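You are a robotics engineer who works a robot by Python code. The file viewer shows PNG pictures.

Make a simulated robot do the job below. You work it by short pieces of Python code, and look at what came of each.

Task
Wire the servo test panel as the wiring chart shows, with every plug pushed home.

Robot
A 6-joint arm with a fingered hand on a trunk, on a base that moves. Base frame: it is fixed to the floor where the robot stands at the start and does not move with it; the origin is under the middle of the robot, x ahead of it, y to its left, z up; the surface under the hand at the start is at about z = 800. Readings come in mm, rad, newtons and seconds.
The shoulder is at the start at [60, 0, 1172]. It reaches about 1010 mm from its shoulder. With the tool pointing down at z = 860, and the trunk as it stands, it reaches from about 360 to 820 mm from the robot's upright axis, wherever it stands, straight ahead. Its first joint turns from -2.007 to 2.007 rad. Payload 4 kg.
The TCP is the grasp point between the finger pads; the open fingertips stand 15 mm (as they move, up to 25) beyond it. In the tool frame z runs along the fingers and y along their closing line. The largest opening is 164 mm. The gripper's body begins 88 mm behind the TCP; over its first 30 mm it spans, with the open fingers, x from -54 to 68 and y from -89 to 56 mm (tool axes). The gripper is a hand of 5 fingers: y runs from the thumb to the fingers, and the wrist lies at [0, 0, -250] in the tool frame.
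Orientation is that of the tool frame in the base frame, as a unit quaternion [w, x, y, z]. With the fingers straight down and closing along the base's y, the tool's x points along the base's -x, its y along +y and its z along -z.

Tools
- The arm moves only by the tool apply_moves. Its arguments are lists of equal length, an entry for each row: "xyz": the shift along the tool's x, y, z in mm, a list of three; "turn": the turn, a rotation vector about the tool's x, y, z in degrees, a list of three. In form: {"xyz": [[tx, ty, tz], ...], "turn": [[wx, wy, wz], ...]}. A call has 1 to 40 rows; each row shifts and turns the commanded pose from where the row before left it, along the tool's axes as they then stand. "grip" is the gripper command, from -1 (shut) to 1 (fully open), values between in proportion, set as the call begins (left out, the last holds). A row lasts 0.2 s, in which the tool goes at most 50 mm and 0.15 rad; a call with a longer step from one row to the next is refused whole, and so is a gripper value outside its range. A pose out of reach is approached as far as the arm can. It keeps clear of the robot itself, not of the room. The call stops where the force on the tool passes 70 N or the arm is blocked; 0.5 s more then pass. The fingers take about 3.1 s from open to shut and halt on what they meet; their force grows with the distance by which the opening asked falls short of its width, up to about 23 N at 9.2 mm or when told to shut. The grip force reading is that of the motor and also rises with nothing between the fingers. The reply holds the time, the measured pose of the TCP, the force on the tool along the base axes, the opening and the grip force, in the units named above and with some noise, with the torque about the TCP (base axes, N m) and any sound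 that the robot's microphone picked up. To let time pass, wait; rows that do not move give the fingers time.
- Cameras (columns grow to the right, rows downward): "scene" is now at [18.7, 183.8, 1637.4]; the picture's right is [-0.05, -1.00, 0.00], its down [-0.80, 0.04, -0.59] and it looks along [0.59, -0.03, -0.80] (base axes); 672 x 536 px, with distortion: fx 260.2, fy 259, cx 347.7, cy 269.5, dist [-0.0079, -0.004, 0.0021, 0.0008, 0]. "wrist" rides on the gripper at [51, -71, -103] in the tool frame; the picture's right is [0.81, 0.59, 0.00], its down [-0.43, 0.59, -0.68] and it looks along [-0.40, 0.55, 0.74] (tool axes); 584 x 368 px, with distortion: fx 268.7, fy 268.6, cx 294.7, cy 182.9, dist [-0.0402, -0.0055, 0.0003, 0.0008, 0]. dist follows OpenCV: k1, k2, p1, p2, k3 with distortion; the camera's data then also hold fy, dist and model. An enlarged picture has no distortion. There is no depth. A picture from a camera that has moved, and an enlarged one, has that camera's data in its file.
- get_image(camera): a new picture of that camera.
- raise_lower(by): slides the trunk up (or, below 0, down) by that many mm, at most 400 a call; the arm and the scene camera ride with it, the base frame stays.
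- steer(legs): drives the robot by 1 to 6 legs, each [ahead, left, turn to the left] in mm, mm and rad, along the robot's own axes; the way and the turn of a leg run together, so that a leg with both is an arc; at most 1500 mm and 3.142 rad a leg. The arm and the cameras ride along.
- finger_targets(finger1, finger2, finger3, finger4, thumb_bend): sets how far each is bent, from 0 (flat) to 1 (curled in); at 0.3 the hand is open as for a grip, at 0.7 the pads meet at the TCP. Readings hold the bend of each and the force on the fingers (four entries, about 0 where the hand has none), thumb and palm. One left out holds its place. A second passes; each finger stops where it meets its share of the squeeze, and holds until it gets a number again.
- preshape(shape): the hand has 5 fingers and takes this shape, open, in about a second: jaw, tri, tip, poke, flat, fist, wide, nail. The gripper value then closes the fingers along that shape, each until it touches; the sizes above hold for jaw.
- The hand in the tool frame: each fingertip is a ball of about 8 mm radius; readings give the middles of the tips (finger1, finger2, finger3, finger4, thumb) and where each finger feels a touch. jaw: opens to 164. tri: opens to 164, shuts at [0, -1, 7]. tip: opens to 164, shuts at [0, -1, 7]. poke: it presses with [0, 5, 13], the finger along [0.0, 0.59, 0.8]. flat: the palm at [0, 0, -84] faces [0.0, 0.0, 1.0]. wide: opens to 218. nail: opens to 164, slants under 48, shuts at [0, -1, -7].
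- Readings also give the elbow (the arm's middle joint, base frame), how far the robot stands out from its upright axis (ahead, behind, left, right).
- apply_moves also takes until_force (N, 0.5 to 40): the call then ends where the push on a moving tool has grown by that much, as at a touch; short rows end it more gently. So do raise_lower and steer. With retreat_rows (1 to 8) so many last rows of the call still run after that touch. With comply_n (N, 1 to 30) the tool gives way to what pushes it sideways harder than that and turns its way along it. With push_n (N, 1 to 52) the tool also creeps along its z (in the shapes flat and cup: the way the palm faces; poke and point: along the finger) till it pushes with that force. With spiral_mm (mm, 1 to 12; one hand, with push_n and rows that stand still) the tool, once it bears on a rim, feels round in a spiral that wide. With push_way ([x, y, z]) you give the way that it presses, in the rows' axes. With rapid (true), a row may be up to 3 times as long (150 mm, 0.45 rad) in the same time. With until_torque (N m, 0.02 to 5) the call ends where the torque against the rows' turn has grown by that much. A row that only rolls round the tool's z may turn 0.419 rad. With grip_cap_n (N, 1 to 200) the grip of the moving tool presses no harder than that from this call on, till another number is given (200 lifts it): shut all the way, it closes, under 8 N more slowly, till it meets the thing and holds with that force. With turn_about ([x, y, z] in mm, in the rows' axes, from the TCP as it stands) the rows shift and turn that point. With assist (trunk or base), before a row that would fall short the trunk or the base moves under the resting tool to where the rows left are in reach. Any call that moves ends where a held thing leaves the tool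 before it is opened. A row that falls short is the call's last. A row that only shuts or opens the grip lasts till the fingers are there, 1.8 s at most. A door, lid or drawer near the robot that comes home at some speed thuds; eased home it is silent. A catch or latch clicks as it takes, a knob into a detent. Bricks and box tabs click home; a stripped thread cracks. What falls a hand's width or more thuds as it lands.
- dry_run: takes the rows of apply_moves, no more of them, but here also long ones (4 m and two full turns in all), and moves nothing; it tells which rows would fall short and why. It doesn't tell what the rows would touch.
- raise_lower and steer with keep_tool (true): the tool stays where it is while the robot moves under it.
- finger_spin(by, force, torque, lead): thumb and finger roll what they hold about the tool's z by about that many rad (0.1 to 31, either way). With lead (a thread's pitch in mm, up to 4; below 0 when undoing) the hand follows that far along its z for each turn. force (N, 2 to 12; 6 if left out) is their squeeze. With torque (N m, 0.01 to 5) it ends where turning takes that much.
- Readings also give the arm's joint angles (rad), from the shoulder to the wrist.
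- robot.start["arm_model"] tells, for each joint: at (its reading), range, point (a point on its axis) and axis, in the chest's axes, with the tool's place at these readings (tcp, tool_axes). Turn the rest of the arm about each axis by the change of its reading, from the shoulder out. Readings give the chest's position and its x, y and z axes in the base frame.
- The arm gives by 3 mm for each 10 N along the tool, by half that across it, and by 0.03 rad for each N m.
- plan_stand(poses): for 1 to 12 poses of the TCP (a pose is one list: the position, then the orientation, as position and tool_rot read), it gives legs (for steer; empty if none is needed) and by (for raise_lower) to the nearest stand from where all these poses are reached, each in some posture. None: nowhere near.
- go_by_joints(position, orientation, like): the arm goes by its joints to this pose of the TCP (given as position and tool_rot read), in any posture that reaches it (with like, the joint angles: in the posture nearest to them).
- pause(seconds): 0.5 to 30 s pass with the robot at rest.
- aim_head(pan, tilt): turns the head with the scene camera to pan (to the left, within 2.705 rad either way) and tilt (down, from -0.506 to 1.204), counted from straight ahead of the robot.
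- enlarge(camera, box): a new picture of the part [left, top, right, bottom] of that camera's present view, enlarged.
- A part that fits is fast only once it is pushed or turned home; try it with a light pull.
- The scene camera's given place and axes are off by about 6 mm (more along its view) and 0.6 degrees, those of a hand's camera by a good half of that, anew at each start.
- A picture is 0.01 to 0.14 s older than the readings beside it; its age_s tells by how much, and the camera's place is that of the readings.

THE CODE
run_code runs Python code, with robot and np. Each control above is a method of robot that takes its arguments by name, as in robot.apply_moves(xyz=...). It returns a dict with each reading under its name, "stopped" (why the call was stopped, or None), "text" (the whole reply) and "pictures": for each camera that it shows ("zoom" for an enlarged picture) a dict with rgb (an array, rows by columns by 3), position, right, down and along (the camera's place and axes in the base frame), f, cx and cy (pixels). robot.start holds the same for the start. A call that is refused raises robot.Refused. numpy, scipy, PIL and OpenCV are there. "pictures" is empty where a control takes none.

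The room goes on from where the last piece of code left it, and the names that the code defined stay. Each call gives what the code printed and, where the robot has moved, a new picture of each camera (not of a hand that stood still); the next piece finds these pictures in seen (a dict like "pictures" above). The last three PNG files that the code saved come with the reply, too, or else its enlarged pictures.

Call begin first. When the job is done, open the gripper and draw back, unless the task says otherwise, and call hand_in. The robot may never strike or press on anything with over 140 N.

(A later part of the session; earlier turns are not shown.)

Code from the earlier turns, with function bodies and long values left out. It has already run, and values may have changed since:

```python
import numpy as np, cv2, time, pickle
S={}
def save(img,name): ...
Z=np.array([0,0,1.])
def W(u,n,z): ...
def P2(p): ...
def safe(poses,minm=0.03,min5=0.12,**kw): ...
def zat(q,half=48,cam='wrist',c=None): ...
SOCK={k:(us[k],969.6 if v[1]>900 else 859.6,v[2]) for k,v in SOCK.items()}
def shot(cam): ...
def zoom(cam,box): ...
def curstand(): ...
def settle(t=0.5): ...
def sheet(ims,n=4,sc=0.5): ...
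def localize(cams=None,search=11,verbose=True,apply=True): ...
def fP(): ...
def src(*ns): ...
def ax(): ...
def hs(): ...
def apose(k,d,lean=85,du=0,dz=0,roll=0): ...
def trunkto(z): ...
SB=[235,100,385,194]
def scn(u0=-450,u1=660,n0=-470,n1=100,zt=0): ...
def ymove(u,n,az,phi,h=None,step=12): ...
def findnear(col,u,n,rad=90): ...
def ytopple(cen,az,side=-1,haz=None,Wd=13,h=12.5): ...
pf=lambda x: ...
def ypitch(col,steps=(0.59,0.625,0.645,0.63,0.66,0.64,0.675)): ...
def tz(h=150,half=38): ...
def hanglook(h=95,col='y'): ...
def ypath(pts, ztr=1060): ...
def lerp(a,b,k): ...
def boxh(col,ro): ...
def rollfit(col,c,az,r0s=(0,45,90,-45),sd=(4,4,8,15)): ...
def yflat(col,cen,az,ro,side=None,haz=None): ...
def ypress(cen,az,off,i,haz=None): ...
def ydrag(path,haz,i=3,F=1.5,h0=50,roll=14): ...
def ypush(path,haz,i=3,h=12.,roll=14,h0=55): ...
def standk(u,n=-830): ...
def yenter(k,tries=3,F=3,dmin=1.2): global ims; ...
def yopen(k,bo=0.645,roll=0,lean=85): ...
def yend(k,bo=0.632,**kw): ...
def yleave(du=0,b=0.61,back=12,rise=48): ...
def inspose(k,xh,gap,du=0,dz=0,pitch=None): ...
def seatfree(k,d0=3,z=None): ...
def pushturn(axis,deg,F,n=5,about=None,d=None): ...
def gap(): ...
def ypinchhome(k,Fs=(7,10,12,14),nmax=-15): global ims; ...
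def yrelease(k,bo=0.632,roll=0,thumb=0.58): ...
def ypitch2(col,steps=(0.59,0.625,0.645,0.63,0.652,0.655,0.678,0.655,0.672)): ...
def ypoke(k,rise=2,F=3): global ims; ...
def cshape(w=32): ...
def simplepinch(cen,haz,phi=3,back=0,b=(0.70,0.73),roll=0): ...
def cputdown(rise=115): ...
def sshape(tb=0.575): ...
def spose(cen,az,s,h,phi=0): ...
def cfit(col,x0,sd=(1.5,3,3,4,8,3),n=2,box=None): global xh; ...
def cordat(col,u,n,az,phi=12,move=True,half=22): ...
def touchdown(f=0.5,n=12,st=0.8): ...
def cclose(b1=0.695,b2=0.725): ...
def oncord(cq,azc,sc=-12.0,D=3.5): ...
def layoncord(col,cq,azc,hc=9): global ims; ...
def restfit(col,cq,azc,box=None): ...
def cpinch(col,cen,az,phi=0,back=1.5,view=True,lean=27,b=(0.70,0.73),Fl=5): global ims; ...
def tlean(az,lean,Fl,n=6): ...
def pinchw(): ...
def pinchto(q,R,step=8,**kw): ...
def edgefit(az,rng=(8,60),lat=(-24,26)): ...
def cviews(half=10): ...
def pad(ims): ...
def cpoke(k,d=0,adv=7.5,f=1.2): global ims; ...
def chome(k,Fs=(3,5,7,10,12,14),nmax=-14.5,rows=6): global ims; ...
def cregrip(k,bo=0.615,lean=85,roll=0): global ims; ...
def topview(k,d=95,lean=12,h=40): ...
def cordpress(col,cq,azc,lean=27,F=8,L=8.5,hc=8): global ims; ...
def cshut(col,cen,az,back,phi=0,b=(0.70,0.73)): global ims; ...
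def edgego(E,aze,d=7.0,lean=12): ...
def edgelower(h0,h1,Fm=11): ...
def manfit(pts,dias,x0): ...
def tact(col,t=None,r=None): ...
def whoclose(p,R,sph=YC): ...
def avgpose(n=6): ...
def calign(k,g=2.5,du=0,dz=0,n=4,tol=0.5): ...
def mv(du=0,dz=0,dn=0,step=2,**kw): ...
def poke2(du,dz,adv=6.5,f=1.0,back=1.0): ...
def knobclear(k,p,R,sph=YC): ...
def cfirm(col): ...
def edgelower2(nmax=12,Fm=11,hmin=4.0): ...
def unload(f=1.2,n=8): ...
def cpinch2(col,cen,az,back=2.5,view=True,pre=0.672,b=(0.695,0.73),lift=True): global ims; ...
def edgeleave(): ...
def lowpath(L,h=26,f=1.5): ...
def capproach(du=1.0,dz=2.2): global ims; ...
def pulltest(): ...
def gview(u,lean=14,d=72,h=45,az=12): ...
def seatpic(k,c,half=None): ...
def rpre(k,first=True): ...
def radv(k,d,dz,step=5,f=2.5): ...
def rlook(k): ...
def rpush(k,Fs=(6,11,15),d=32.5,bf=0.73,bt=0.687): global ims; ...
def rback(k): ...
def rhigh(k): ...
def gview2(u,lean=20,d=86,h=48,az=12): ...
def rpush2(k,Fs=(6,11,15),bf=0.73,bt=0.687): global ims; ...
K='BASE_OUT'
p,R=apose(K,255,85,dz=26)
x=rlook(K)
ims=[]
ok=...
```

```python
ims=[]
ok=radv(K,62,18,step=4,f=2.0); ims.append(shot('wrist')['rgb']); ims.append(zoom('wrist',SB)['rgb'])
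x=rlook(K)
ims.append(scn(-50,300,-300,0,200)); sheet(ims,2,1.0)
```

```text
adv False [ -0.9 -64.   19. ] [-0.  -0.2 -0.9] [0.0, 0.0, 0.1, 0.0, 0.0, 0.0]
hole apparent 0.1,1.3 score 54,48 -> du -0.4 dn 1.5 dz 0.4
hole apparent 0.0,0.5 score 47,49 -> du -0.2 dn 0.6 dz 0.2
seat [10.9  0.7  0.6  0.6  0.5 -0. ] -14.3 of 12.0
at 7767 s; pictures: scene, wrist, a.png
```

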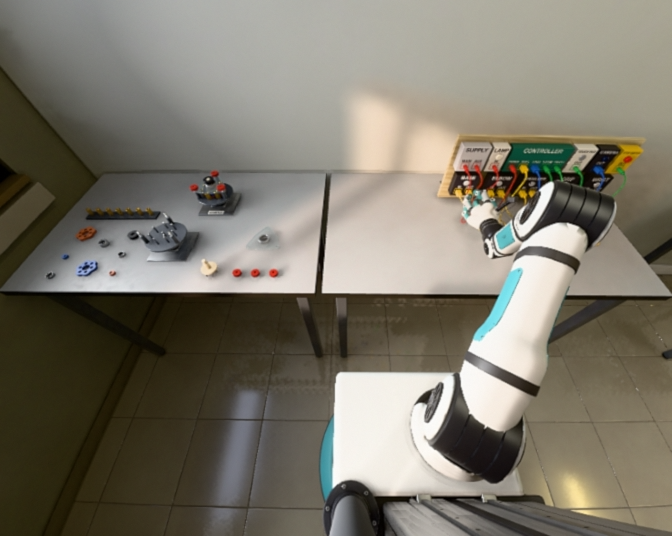

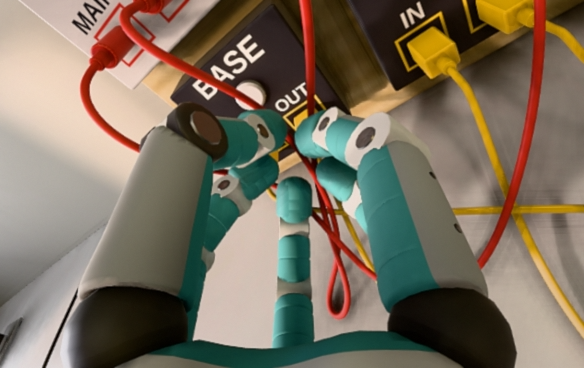

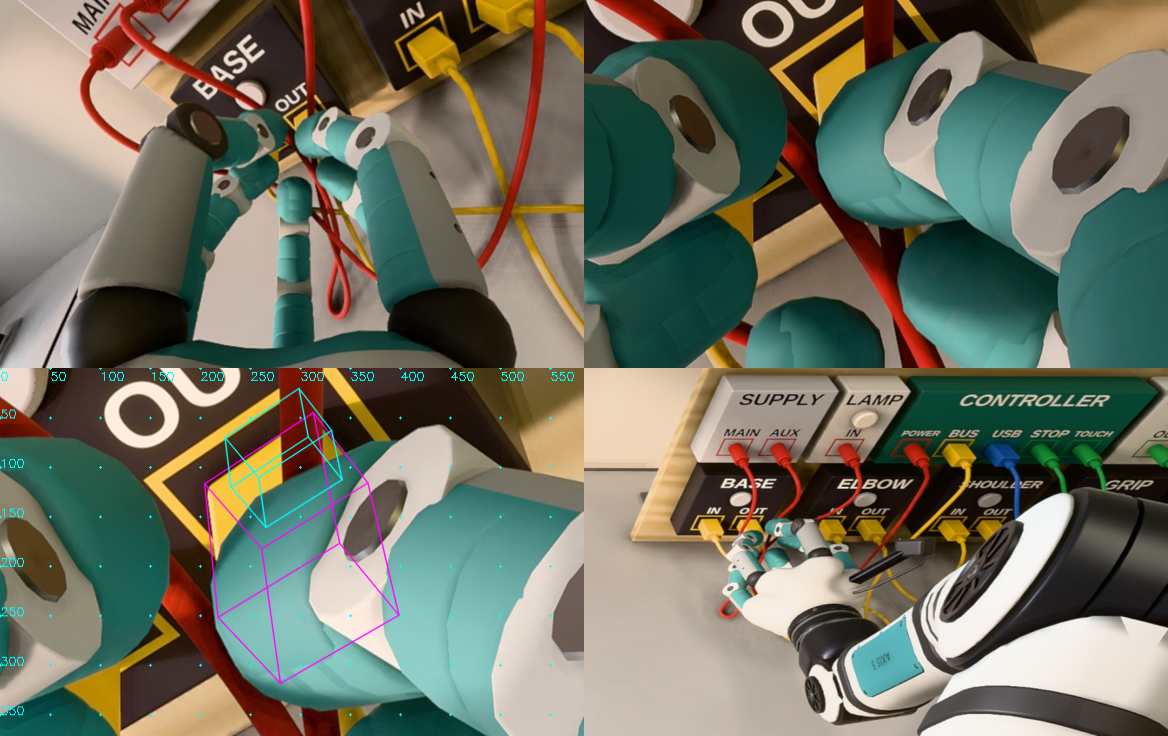

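```python
ims=[]
ok=radv(K,170,25,step=5,f=2.0); ims.append(shot('wrist')['rgb'])
def rgo(k,d,du,dz,step=4,f=2.0):
    r=safe([apose(k,d,85,du=du,dz=dz)],step=step,until_force=f); settle(); print('go',bool(r['stopped']),ax(),fP(),S['r']['finger forces']); return not r['stopped']
ok=ok and rgo(K,170,45,30); ims.append(shot('wrist')['rgb'])
ok=ok and rgo(K,115,45,30); ims.append(shot('wrist')['rgb'])
ims.append(scn(-50,300,-300,0,200)); sheet(ims,2,1.0)
```

```text
adv False [  -0.4 -170.1   25.6] [-0.   0.1 -0.1] [0.0, 0.1, 0.1, 0.0, 0.1, 0.0]
go False [  45.1 -170.5   30.4] [-0.1  0.2 -0.3] [0.0, 0.0, 0.0, 0.1, 0.0, 0.1]
go False [  45.9 -113.6   29.6] [-0.   0.  -0.1] [0.1, 0.1, 0.1, 0.1, 0.0, 0.0]
at 7779 s; pictures: scene, wrist, a.png
```

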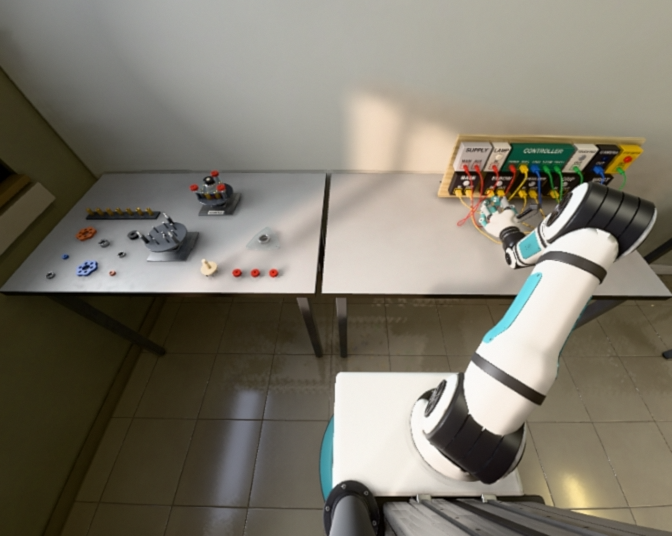

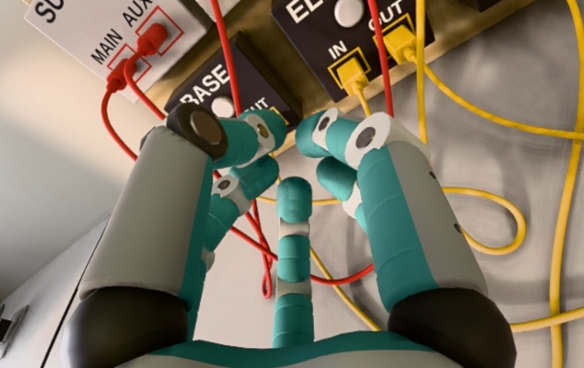

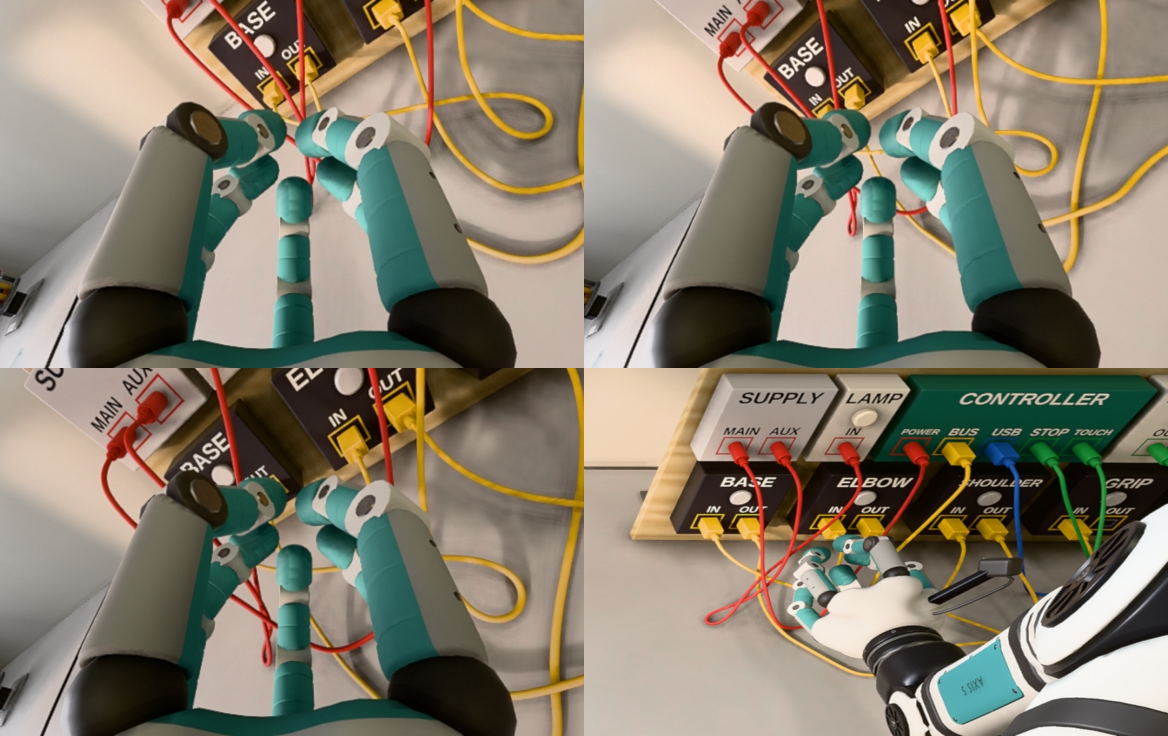

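```python
ims=[]
ok=rgo(K,85,50,26); 
ok=ok and rgo(K,58,48,22); ims.append(shot('wrist')['rgb'])
ok=ok and rgo(K,56,22,20,step=3); ims.append(shot('wrist')['rgb'])
ok=ok and rgo(K,56,0,16,step=3); ims.append(shot('wrist')['rgb'])
ims.append(scn(-50,300,-300,0,200)); sheet(ims,2,1.0)
```

```text
go False [ 50.7 -84.7  25.6] [ 0.1 -0.1  0.1] [0.0, 0.1, 0.0, 0.1, 0.0, 0.1]
go False [ 47.8 -58.2  24. ] [ 0.2  0.2 -0. ] [0.0, 0.0, 0.0, 0.0, 0.0, 0.0]
go False [ 21.4 -55.5  20.4] [ 0.5  0.2 -0.2] [0.1, 0.1, 0.0, 0.1, 0.0, 0.0]
go False [ -1.  -56.7  14.6] [ 1.4  0.3 -0.4] [0.0, 0.0, 0.1, 0.1, 0.1, 0.0]
at 7789 s; pictures: scene, wrist, a.png
```

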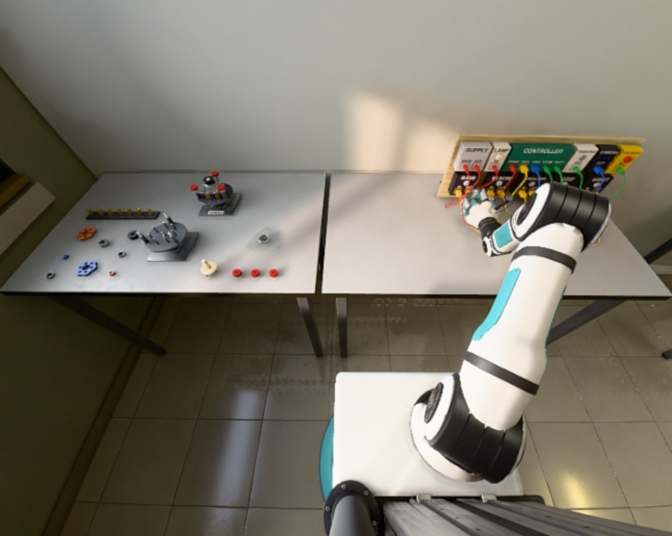

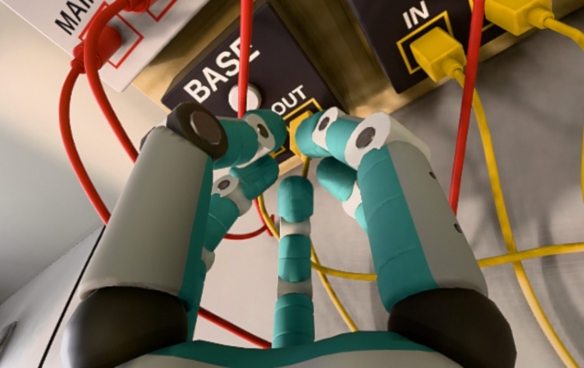

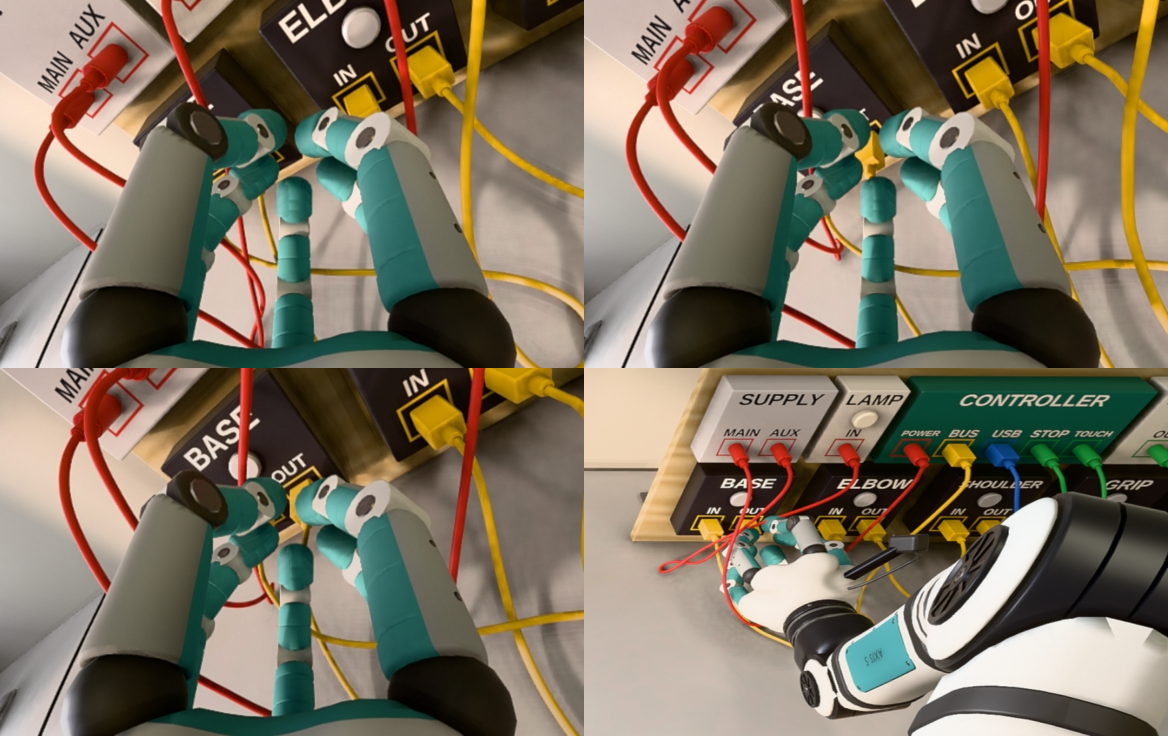

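```python
ims=[]
ok=radv(K,48,0.3,step=3,f=2.2); ims.append(shot('wrist')['rgb']); ims.append(zoom('wrist',SB)['rgb'])
if ok: ok=radv(K,33.5,0,step=2); ims.append(shot('wrist')['rgb']); ims.append(zoom('wrist',SB)['rgb'])
sheet(ims,2,1.0)
```

```text
STOPPED stopped in row 6: the force on the tool changed by as much as was asked; the commanded pose now lies on the row's line, as far along as the tool got
adv True [  1.3 -49.3   2.5] [ 0.3  1.3 -1.8] [0.1, 0.1, 0.1, 0.0, 0.0, 0.1]
at 7791 s; pictures: scene, wrist, a.png
```

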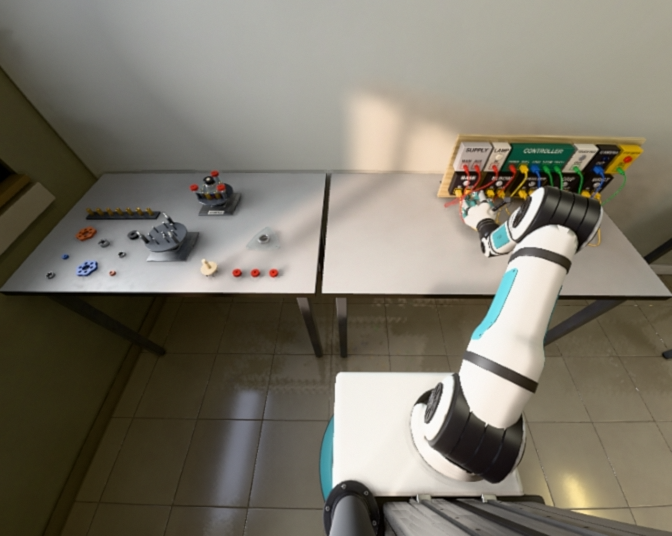

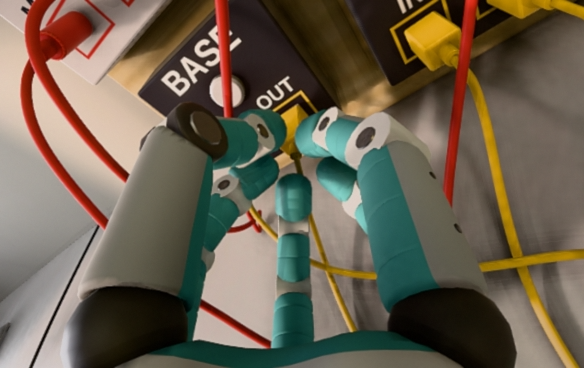

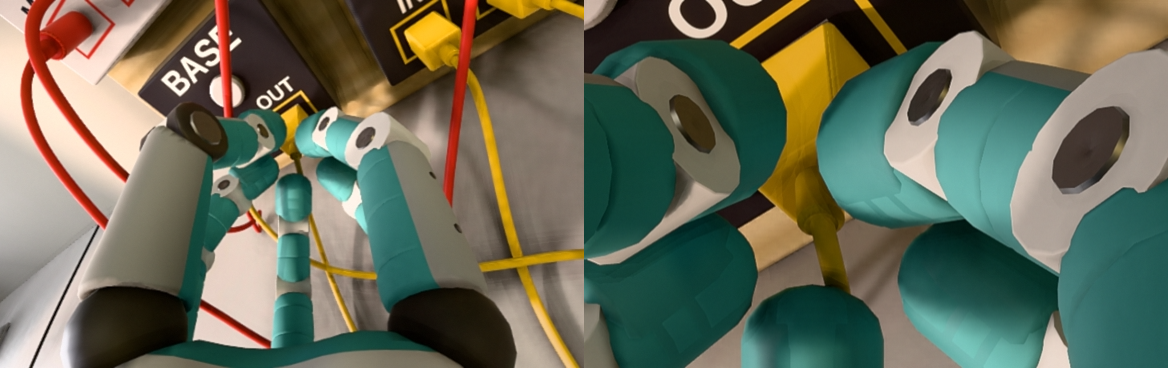

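```python
print(hs()); 
c=shot('scene'); z=zat(W(87,-150,860),42,cam='scene',c=c)
save(z['rgb'],'s.png')
save(zoom('wrist',[190,130,400,368])['rgb'],'w.png')
```

```text
b[0.66, 0.64, 0.67, 0.66, 0.65] f[0.1, 0.1, 0.1, 0.0, 0.0] tips[[15.0, -5.2, 7.0], [11.7, 17.6, 7.4], [-9.5, 12.7, 4.8], [-15.3, -5.1, 5.7], [0.2, -20.4, 6.7]] touch[None, None, None, None, None]
at 7791 s; pictures: s.png, w.png
```

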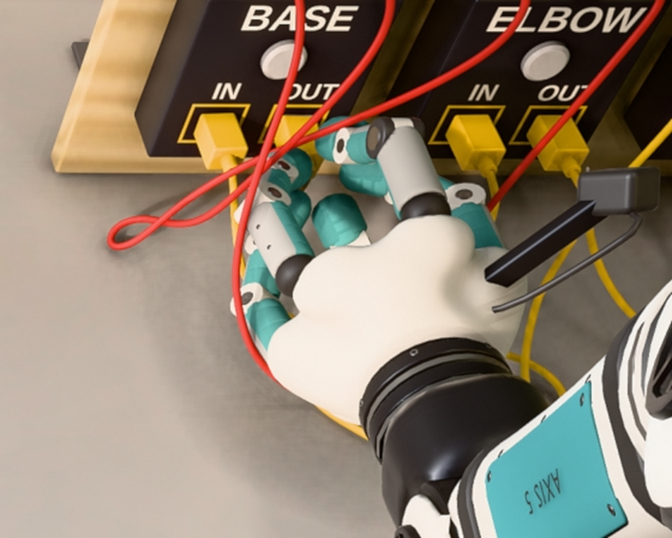

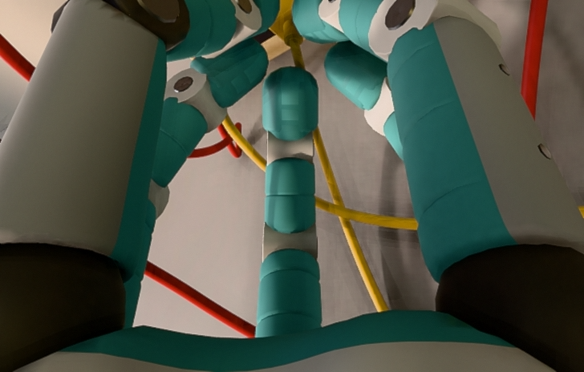

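```python
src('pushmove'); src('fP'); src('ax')
r=safe([apose(K,50,81,dz=2.5)],step=3,until_force=3); settle(); print(r['stopped'],ax(),fP(),hs())
save(shot('wrist')['rgb'],'w.png')
```

```text
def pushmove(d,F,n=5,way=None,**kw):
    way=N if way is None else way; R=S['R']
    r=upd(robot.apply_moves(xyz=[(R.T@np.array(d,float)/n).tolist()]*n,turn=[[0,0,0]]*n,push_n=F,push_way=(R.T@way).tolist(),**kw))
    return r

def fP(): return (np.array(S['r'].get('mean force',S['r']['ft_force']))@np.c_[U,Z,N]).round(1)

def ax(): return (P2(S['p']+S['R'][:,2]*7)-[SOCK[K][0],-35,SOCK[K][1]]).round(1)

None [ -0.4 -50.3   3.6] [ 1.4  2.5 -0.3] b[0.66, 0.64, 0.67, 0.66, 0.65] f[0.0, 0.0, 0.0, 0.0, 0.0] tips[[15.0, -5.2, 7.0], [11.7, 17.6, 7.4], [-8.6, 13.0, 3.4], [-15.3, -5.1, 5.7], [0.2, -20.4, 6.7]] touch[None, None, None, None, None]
at 7793 s; pictures: scene, wrist, w.png
```

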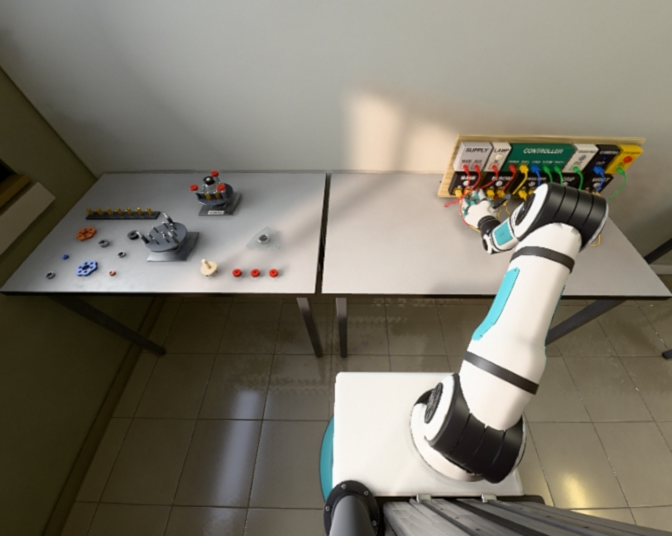

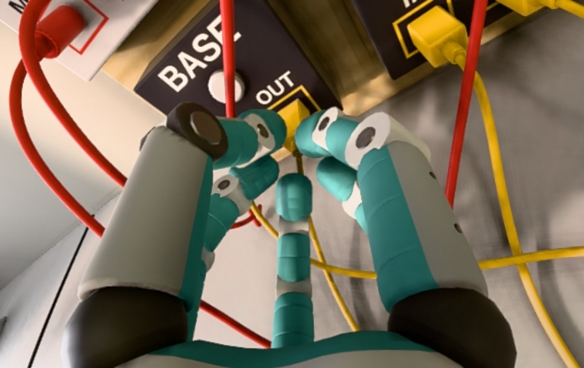

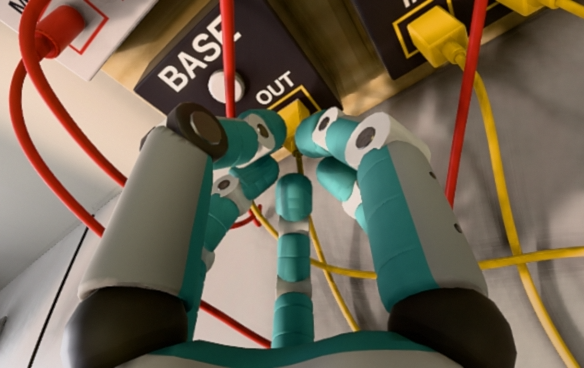

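```python
ims=[]
r=safe([apose(K,54,83,du=-8,dz=4)],step=2,until_force=3); settle(); print(r['stopped'],ax(),fP(),hs()); ims.append(shot('wrist')['rgb']); ims.append(zoom('wrist',[210,110,390,240])['rgb'])
sheet(ims,2,1.0)
```

```text
None [ -8.6 -53.1   2.5] [0.9 0.7 0.3] b[0.66, 0.64, 0.65, 0.66, 0.65] f[0.0, 0.0, 0.1, 0.1, 0.1] tips[[15.0, -5.2, 7.0], [11.7, 17.6, 7.4], [-10.8, 14.4, 5.9], [-15.3, -5.1, 5.7], [0.2, -20.4, 6.7]] touch[None, None, None, None, None]
at 7795 s; pictures: scene, wrist, a.png
```

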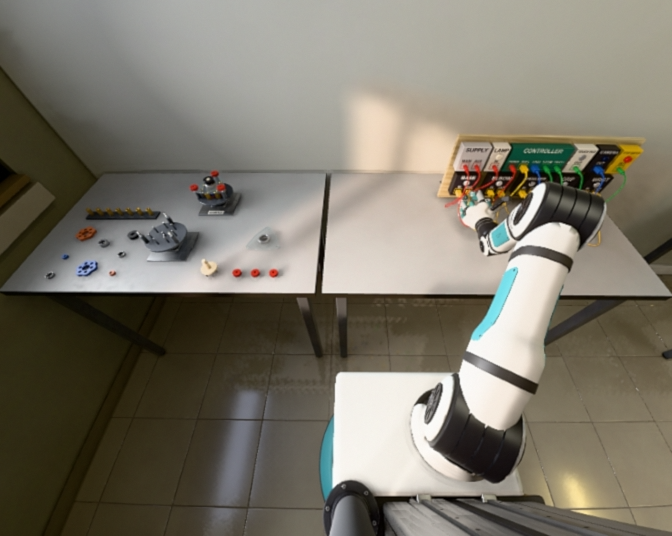

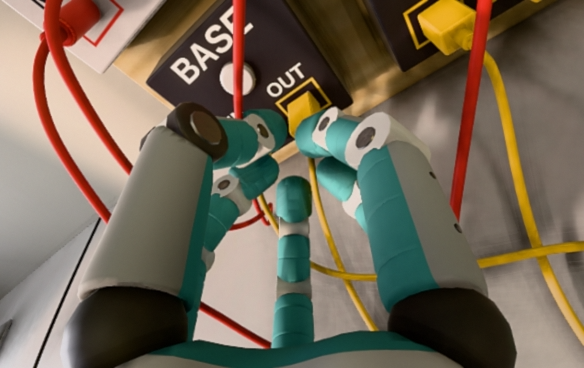

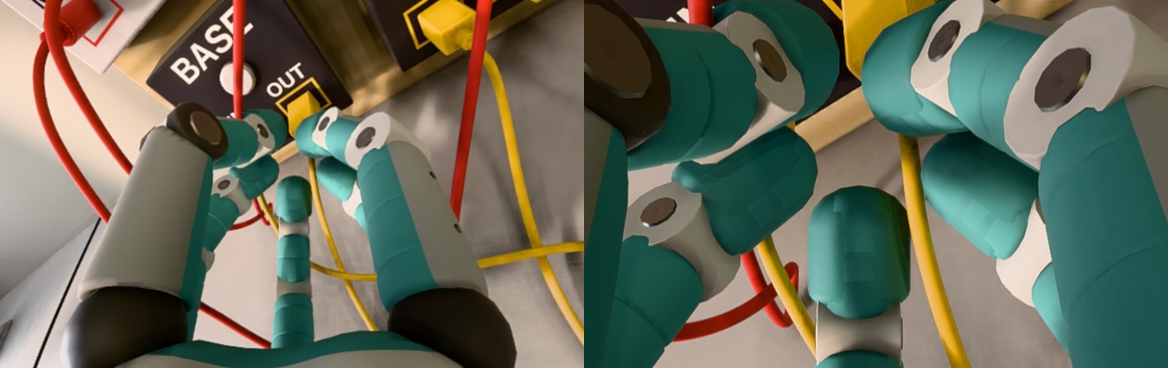

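```python
ims=[]
for d,du,dz in [(50,-7,-1),(44,-2,0),(34.5,0,0)]:
    r=safe([apose(K,d,85,du=du,dz=dz)],step=2,until_force=2.5); settle(); print(r['stopped'],ax(),fP(),S['r']['bend'],S['r']['finger forces'])
    ims.append(zoom('wrist',[210,100,390,230])['rgb'])
    if r['stopped']: break
ims.append(shot('wrist')['rgb'])
sheet(ims,2,1.0)
```

```text
None [ -8.1 -49.8  -0.4] [0.3 1.5 0.4] [0.66, 0.64, 0.65, 0.66, 0.65] [0.0, 0.1, 0.1, 0.0, 0.0, 0.1]
None [ -1.9 -45.5  -0.2] [ 0.3  0.  -0.6] [0.66, 0.64, 0.64, 0.66, 0.65] [0.1, 0.1, 0.0, 0.1, 0.0, 0.0]
None [  0.7 -33.5   0.6] [-0.6  0.1 -1.1] [0.66, 0.64, 0.64, 0.66, 0.65] [0.6, 0.0, 0.0, 0.7, 0.0, 0.1]
at 7800 s; pictures: scene, wrist, a.png
```

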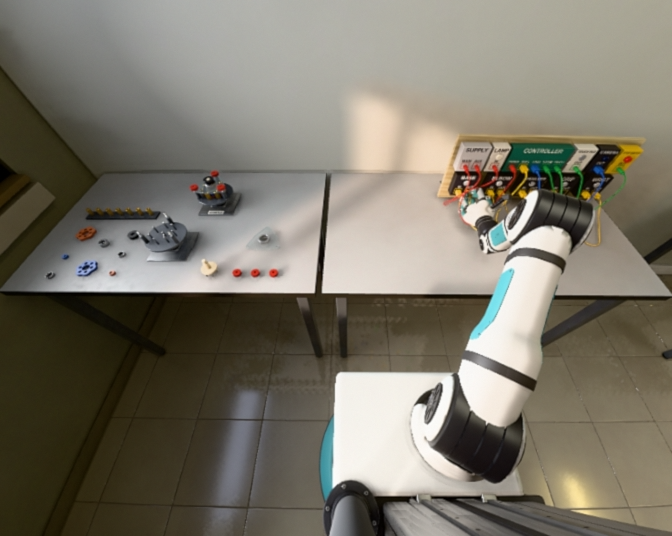

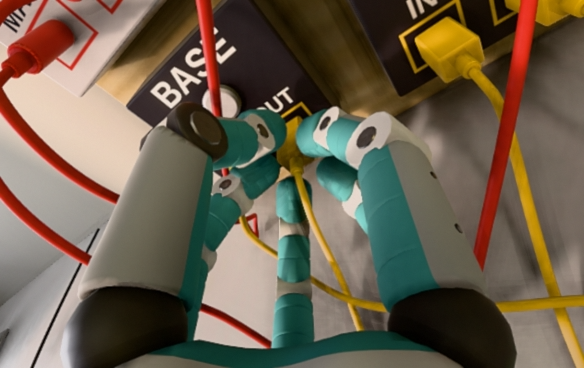

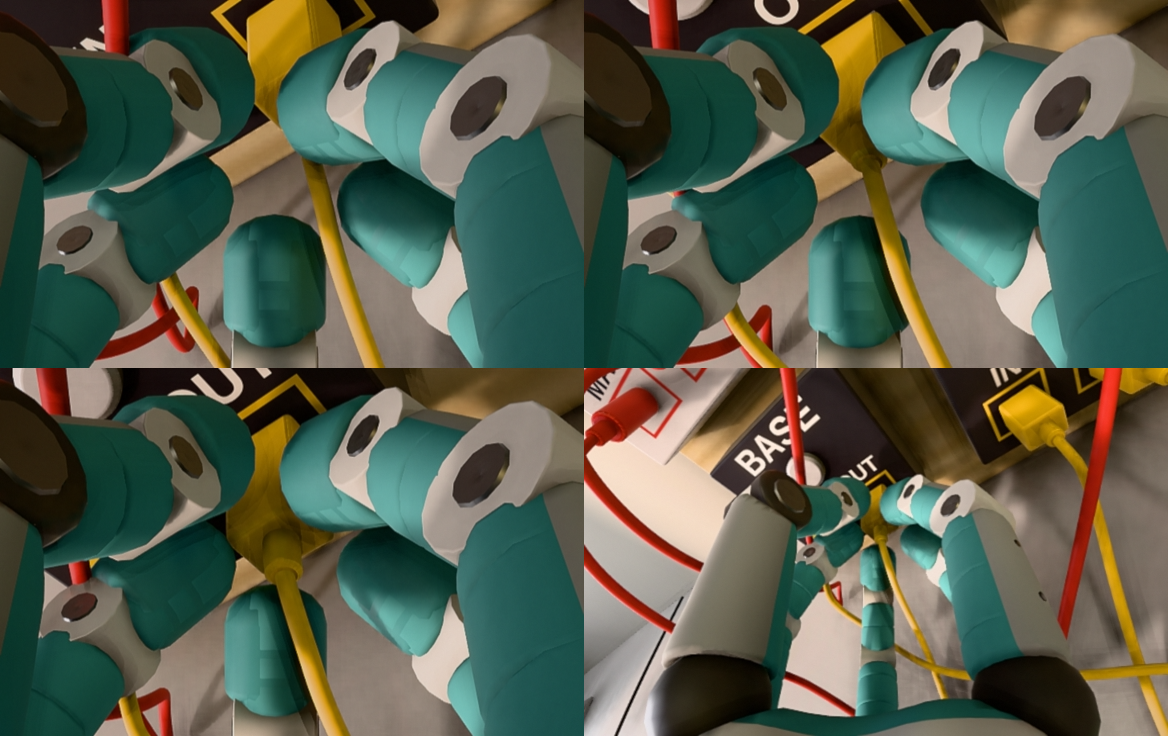

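```python
ims=[]; rpush2(K); ims.append(shot('wrist')['rgb']); sheet(ims,2,1.0)
```

```text
[0.65, 0.66, 0.66, 0.65, 0.68] [5.3, 3.0, 4.5, 4.7, 0.5, 0.0] [-0.7 -0.1 -7.3] [-42.  20. -14.]
6 [-0.9 -0.3 -5.9] [-48.  40.  17.] [  1.4 -36.5  -0.3] [4.7, 2.6, 4.2, 4.4, 0.5, 0.0] []
11 [  0.5   1.2 -10.8] [-71.  60.  -0.] [  0.4 -36.2  -0.6] [5.9, 3.4, 5.0, 5.0, 1.2, 0.0] []
15 [ -0.3   0.1 -16. ] [-30.  70.   4.] [  1.5 -34.8  -0.2] [6.2, 4.4, 6.1, 6.1, 2.1, 0.0] []
ease [ 0.8  0.4 -8.4]
open [0.0, 0.0, 0.1, 0.1, 0.0, 0.0] [0.3 1.2 0.6]
at 7816 s; pictures: scene, wrist, a.png
```

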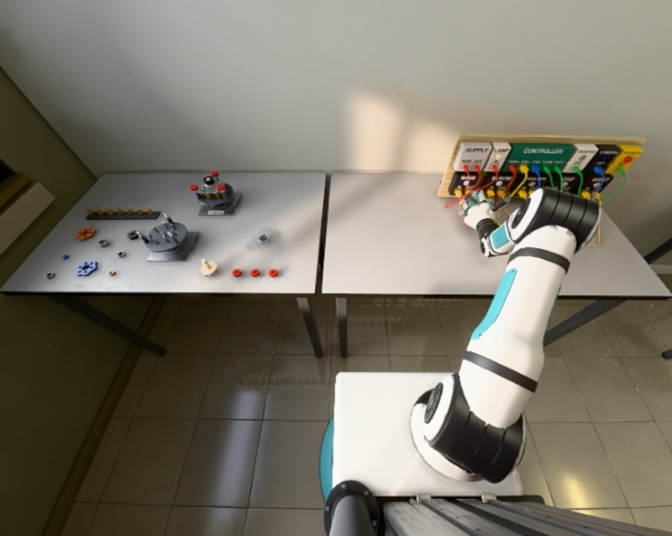

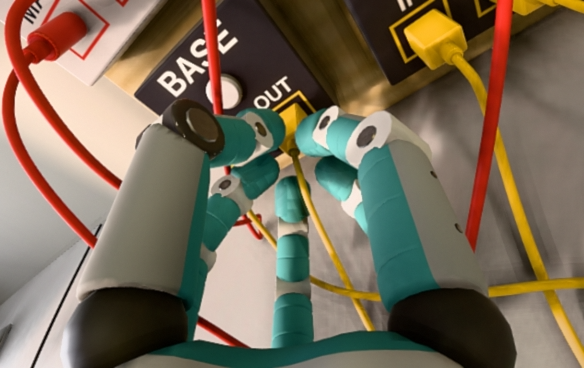

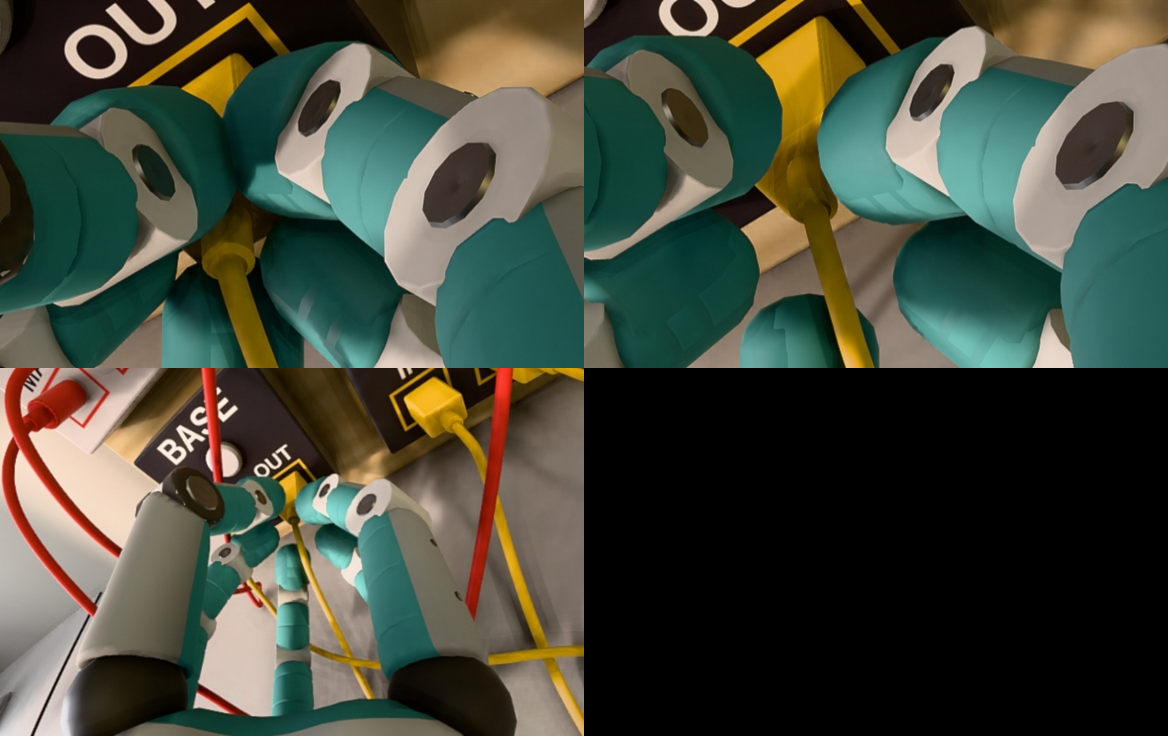

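```python
ims=[]
ok=rgo(K,60,-3,14,step=3,f=2.0)
ok=ok and rgo(K,64,20,28,step=3,f=1.8); ims.append(shot('wrist')['rgb'])
ok=ok and rgo(K,100,28,34,step=3,f=1.5); ims.append(shot('wrist')['rgb'])
ims.append(scn(-50,300,-300,0,200)); sheet(ims,2,1.0)
```

```text
go False [ -3.8 -58.7  12.5] [ 0.  -0.6 -0. ] [0.1, 0.0, 0.0, 0.0, 0.0, 0.1]
go False [ 21.3 -65.3  28.6] [-0.2 -0.  -0. ] [0.0, 0.0, 0.0, 0.0, 0.0, 0.0]
go False [ 27.5 -99.8  34.3] [-0.1 -0.2 -0.2] [0.1, 0.1, 0.0, 0.0, 0.1, 0.0]
at 7825 s; pictures: scene, wrist, a.png
```

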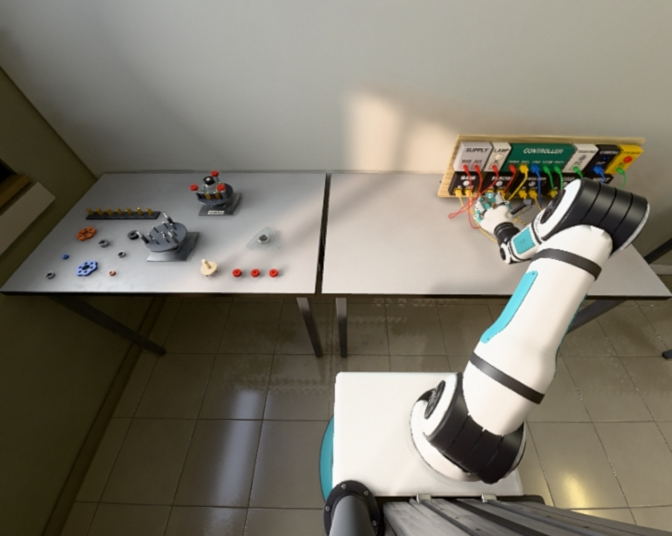

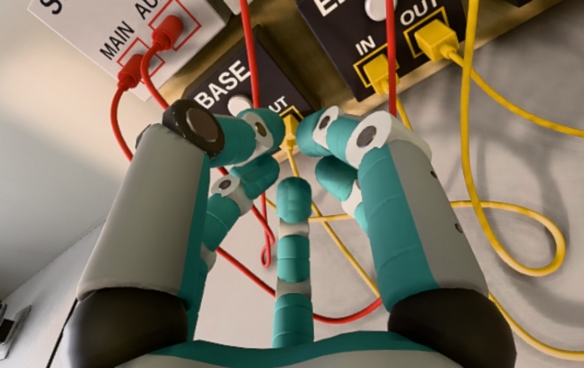

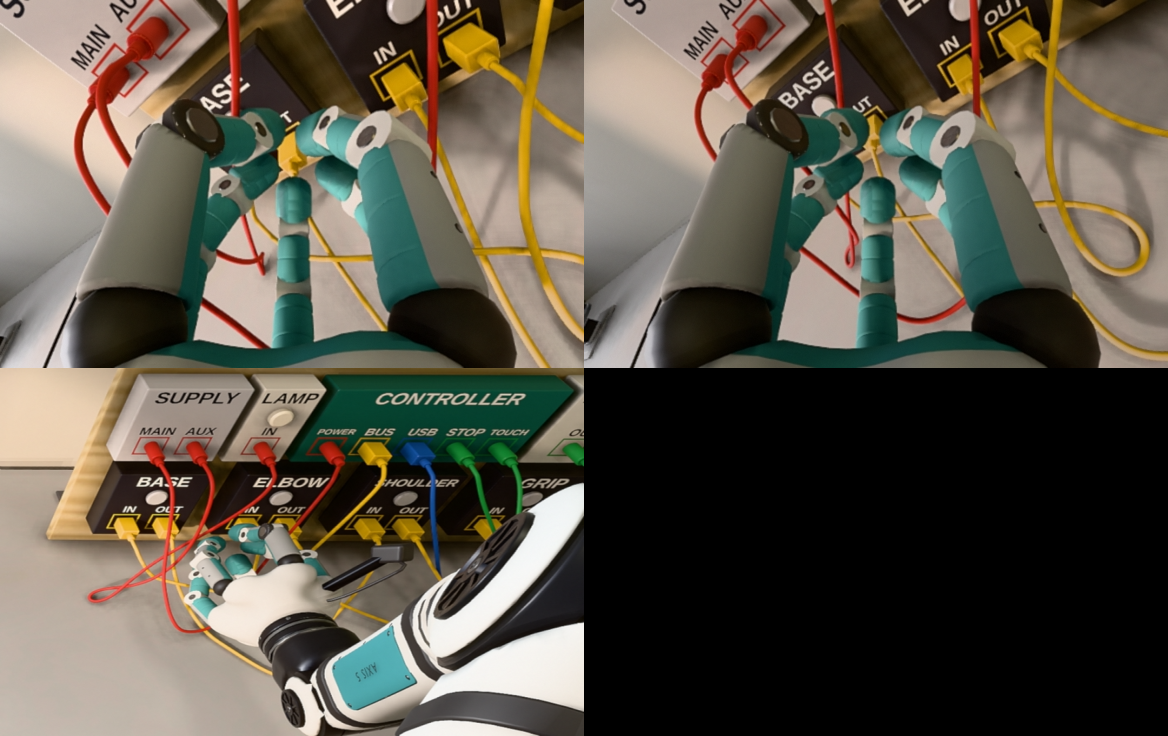

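```python
ims=[]
ok=rgo(K,170,28,38,step=4,f=1.5); ims.append(shot('wrist')['rgb'])
ok=ok and rgo(K,250,20,45,step=6,f=1.5); ims.append(shot('wrist')['rgb'])
if ok:
    p,R=apose(K,250,85,dz=86); safe([(p,R)],step=12,until_force=3); settle(); rhigh(K)
ims.append(scn(-50,640,-300,0,200)); sheet(ims,2,1.0); print(ok,P2(S['p']),curstand())
```

```text
go False [  28.8 -171.6   37.7] [ 0.2  0.1 -0.6] [0.0, 0.0, 0.1, 0.0, 0.0, 0.0]
go False [  18.6 -249.    42.9] [-0.1  0.3  0.2] [0.0, 0.0, 0.1, 0.0, 0.0, 0.1]
True [  87.909 -261.51  1018.4  ] (np.float64(-184.79764923645732), np.float64(-906.1268425336787), np.float64(0.006689365872144193), 1041.3)
at 7840 s; pictures: scene, wrist, a.png
```

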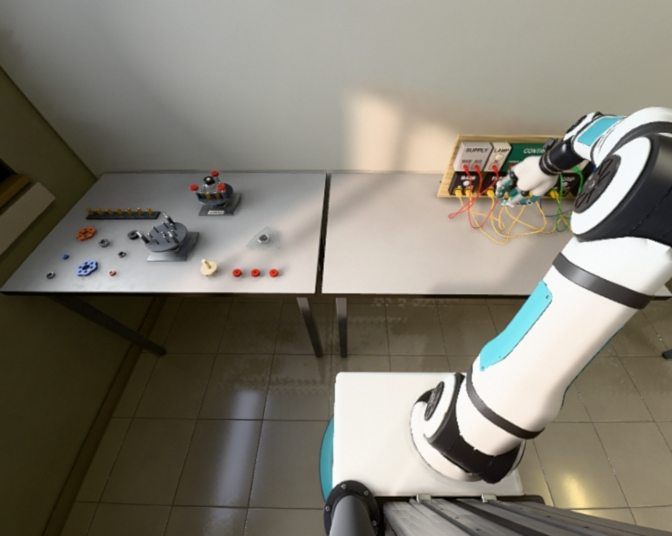

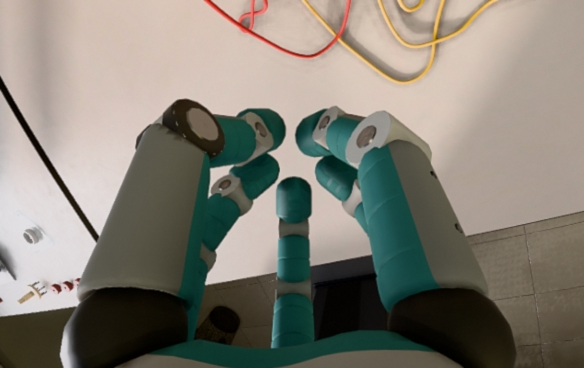

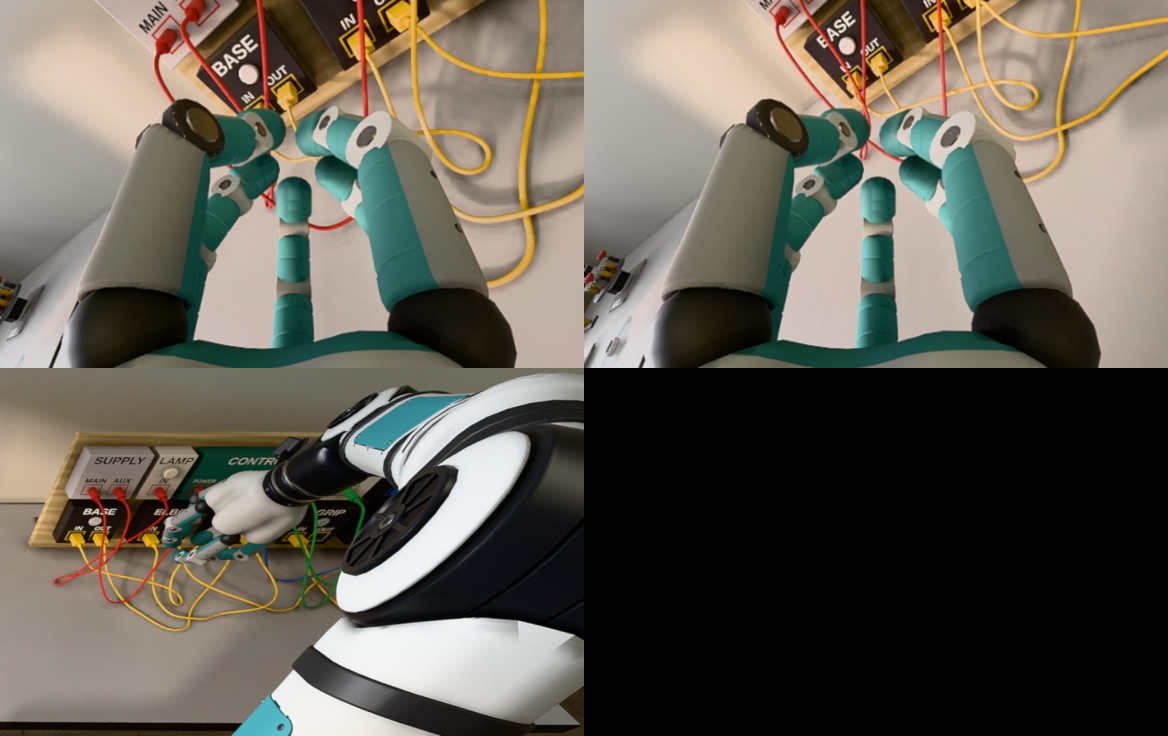

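```python
print({k:np.round(v[:2]).tolist() for k,v in SOCK.items()})
trunkto(1128); standk(-160,-835)
cshape(32)
c=gview(95,d=82,lean=20)
try: localize()
except Exception as e: print(e)
c=shot('wrist')
ims=[seatpic(k,c) for k in ['MAIN','AUX','LAMP','BASE_IN','BASE_OUT']]+[c['rgb']]
sheet(ims,3,0.75)
```

```text
{'MAIN': [35.0, 970.0], 'AUX': [75.0, 970.0], 'LAMP': [139.0, 970.0], 'POWER': [202.0, 970.0], 'BUS': [242.0, 970.0], 'USB': [282.0, 970.0], 'STOP': [322.0, 970.0], 'TOUCH': [362.0, 970.0], 'PAD': [431.0, 970.0], 'CAM': [511.0, 970.0], 'SW': [592.0, 970.0], 'BASE_IN': [47.0, 860.0], 'BASE_OUT': [87.0, 860.0], 'ELB_IN': [172.0, 860.0], 'ELB_OUT': [212.0, 860.0], 'SH_IN': [296.0, 860.0], 'SH_OUT': [336.0, 860.0], 'GRIP_IN': [421.0, 860.0], 'GRIP_OUT': [461.0, 860.0], 'WR_IN': [546.0, 860.0], 'WR_OUT': [586.0, 860.0]}
trunk None 1129.1
stand None [-159.36 -833.79    0.   1128.2 ]
b[0.64, 0.68, 0.68, 0.64, 1.0] f[0.0, 0.1, 0.1, 0.0, 0.1] tips[[20.5, -6.6, 6.6], [14.4, 19.6, -8.1], [-13.7, 18.9, -8.2], [-20.2, -5.9, 6.4], [0.1, 28.1, -39.6]] touch[None, None, None, None, None]
clear 42.6
no frames
at 7861 s; pictures: scene, wrist, a.png
```

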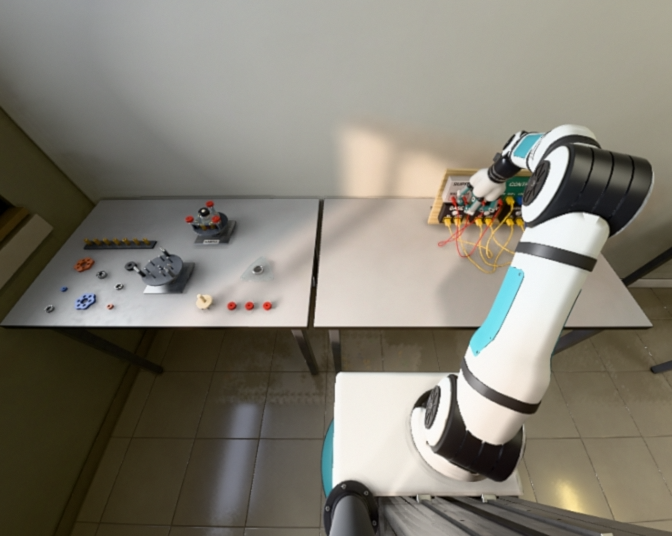

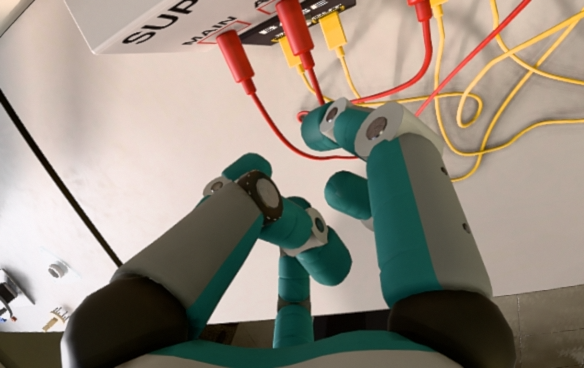

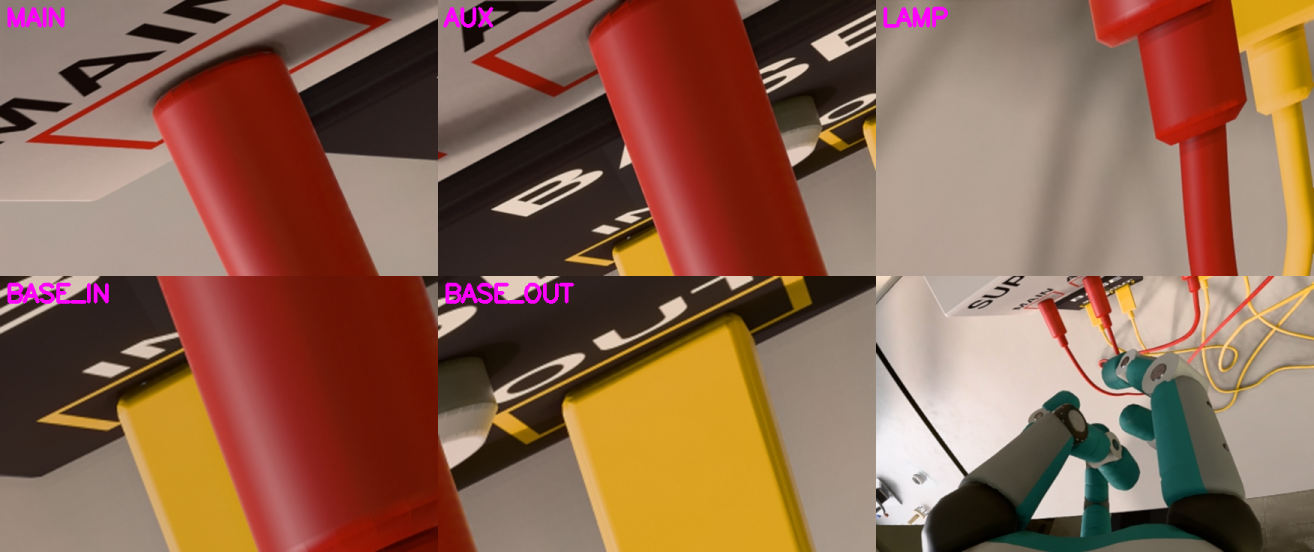

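```python
ims=[]
c=gview(130,d=82,lean=20); ims+=[seatpic(k,c) for k in ['AUX','BASE_IN']]
c=gview(195,d=82,lean=20); ims+=[seatpic(k,c) for k in ['LAMP','ELB_IN']]
standk(-20,-835)
c=gview(245,d=82,lean=20); ims+=[seatpic(k,c) for k in ['POWER','ELB_OUT']]
c=gview(300,d=82,lean=20); ims+=[seatpic(k,c) for k in ['BUS','SH_IN']]
c=gview(340,d=82,lean=20); ims+=[seatpic(k,c) for k in ['USB','SH_IN','SH_OUT']]+[c['rgb']]
sheet(ims,3,0.75)
```

```text
clear 42.6
clear 42.6
stand None [ -27.17 -834.01   -0.01 1128.5 ]
clear 42.6
clear 42.6
clear 42.6
at 7874 s; pictures: scene, wrist, a.png
```

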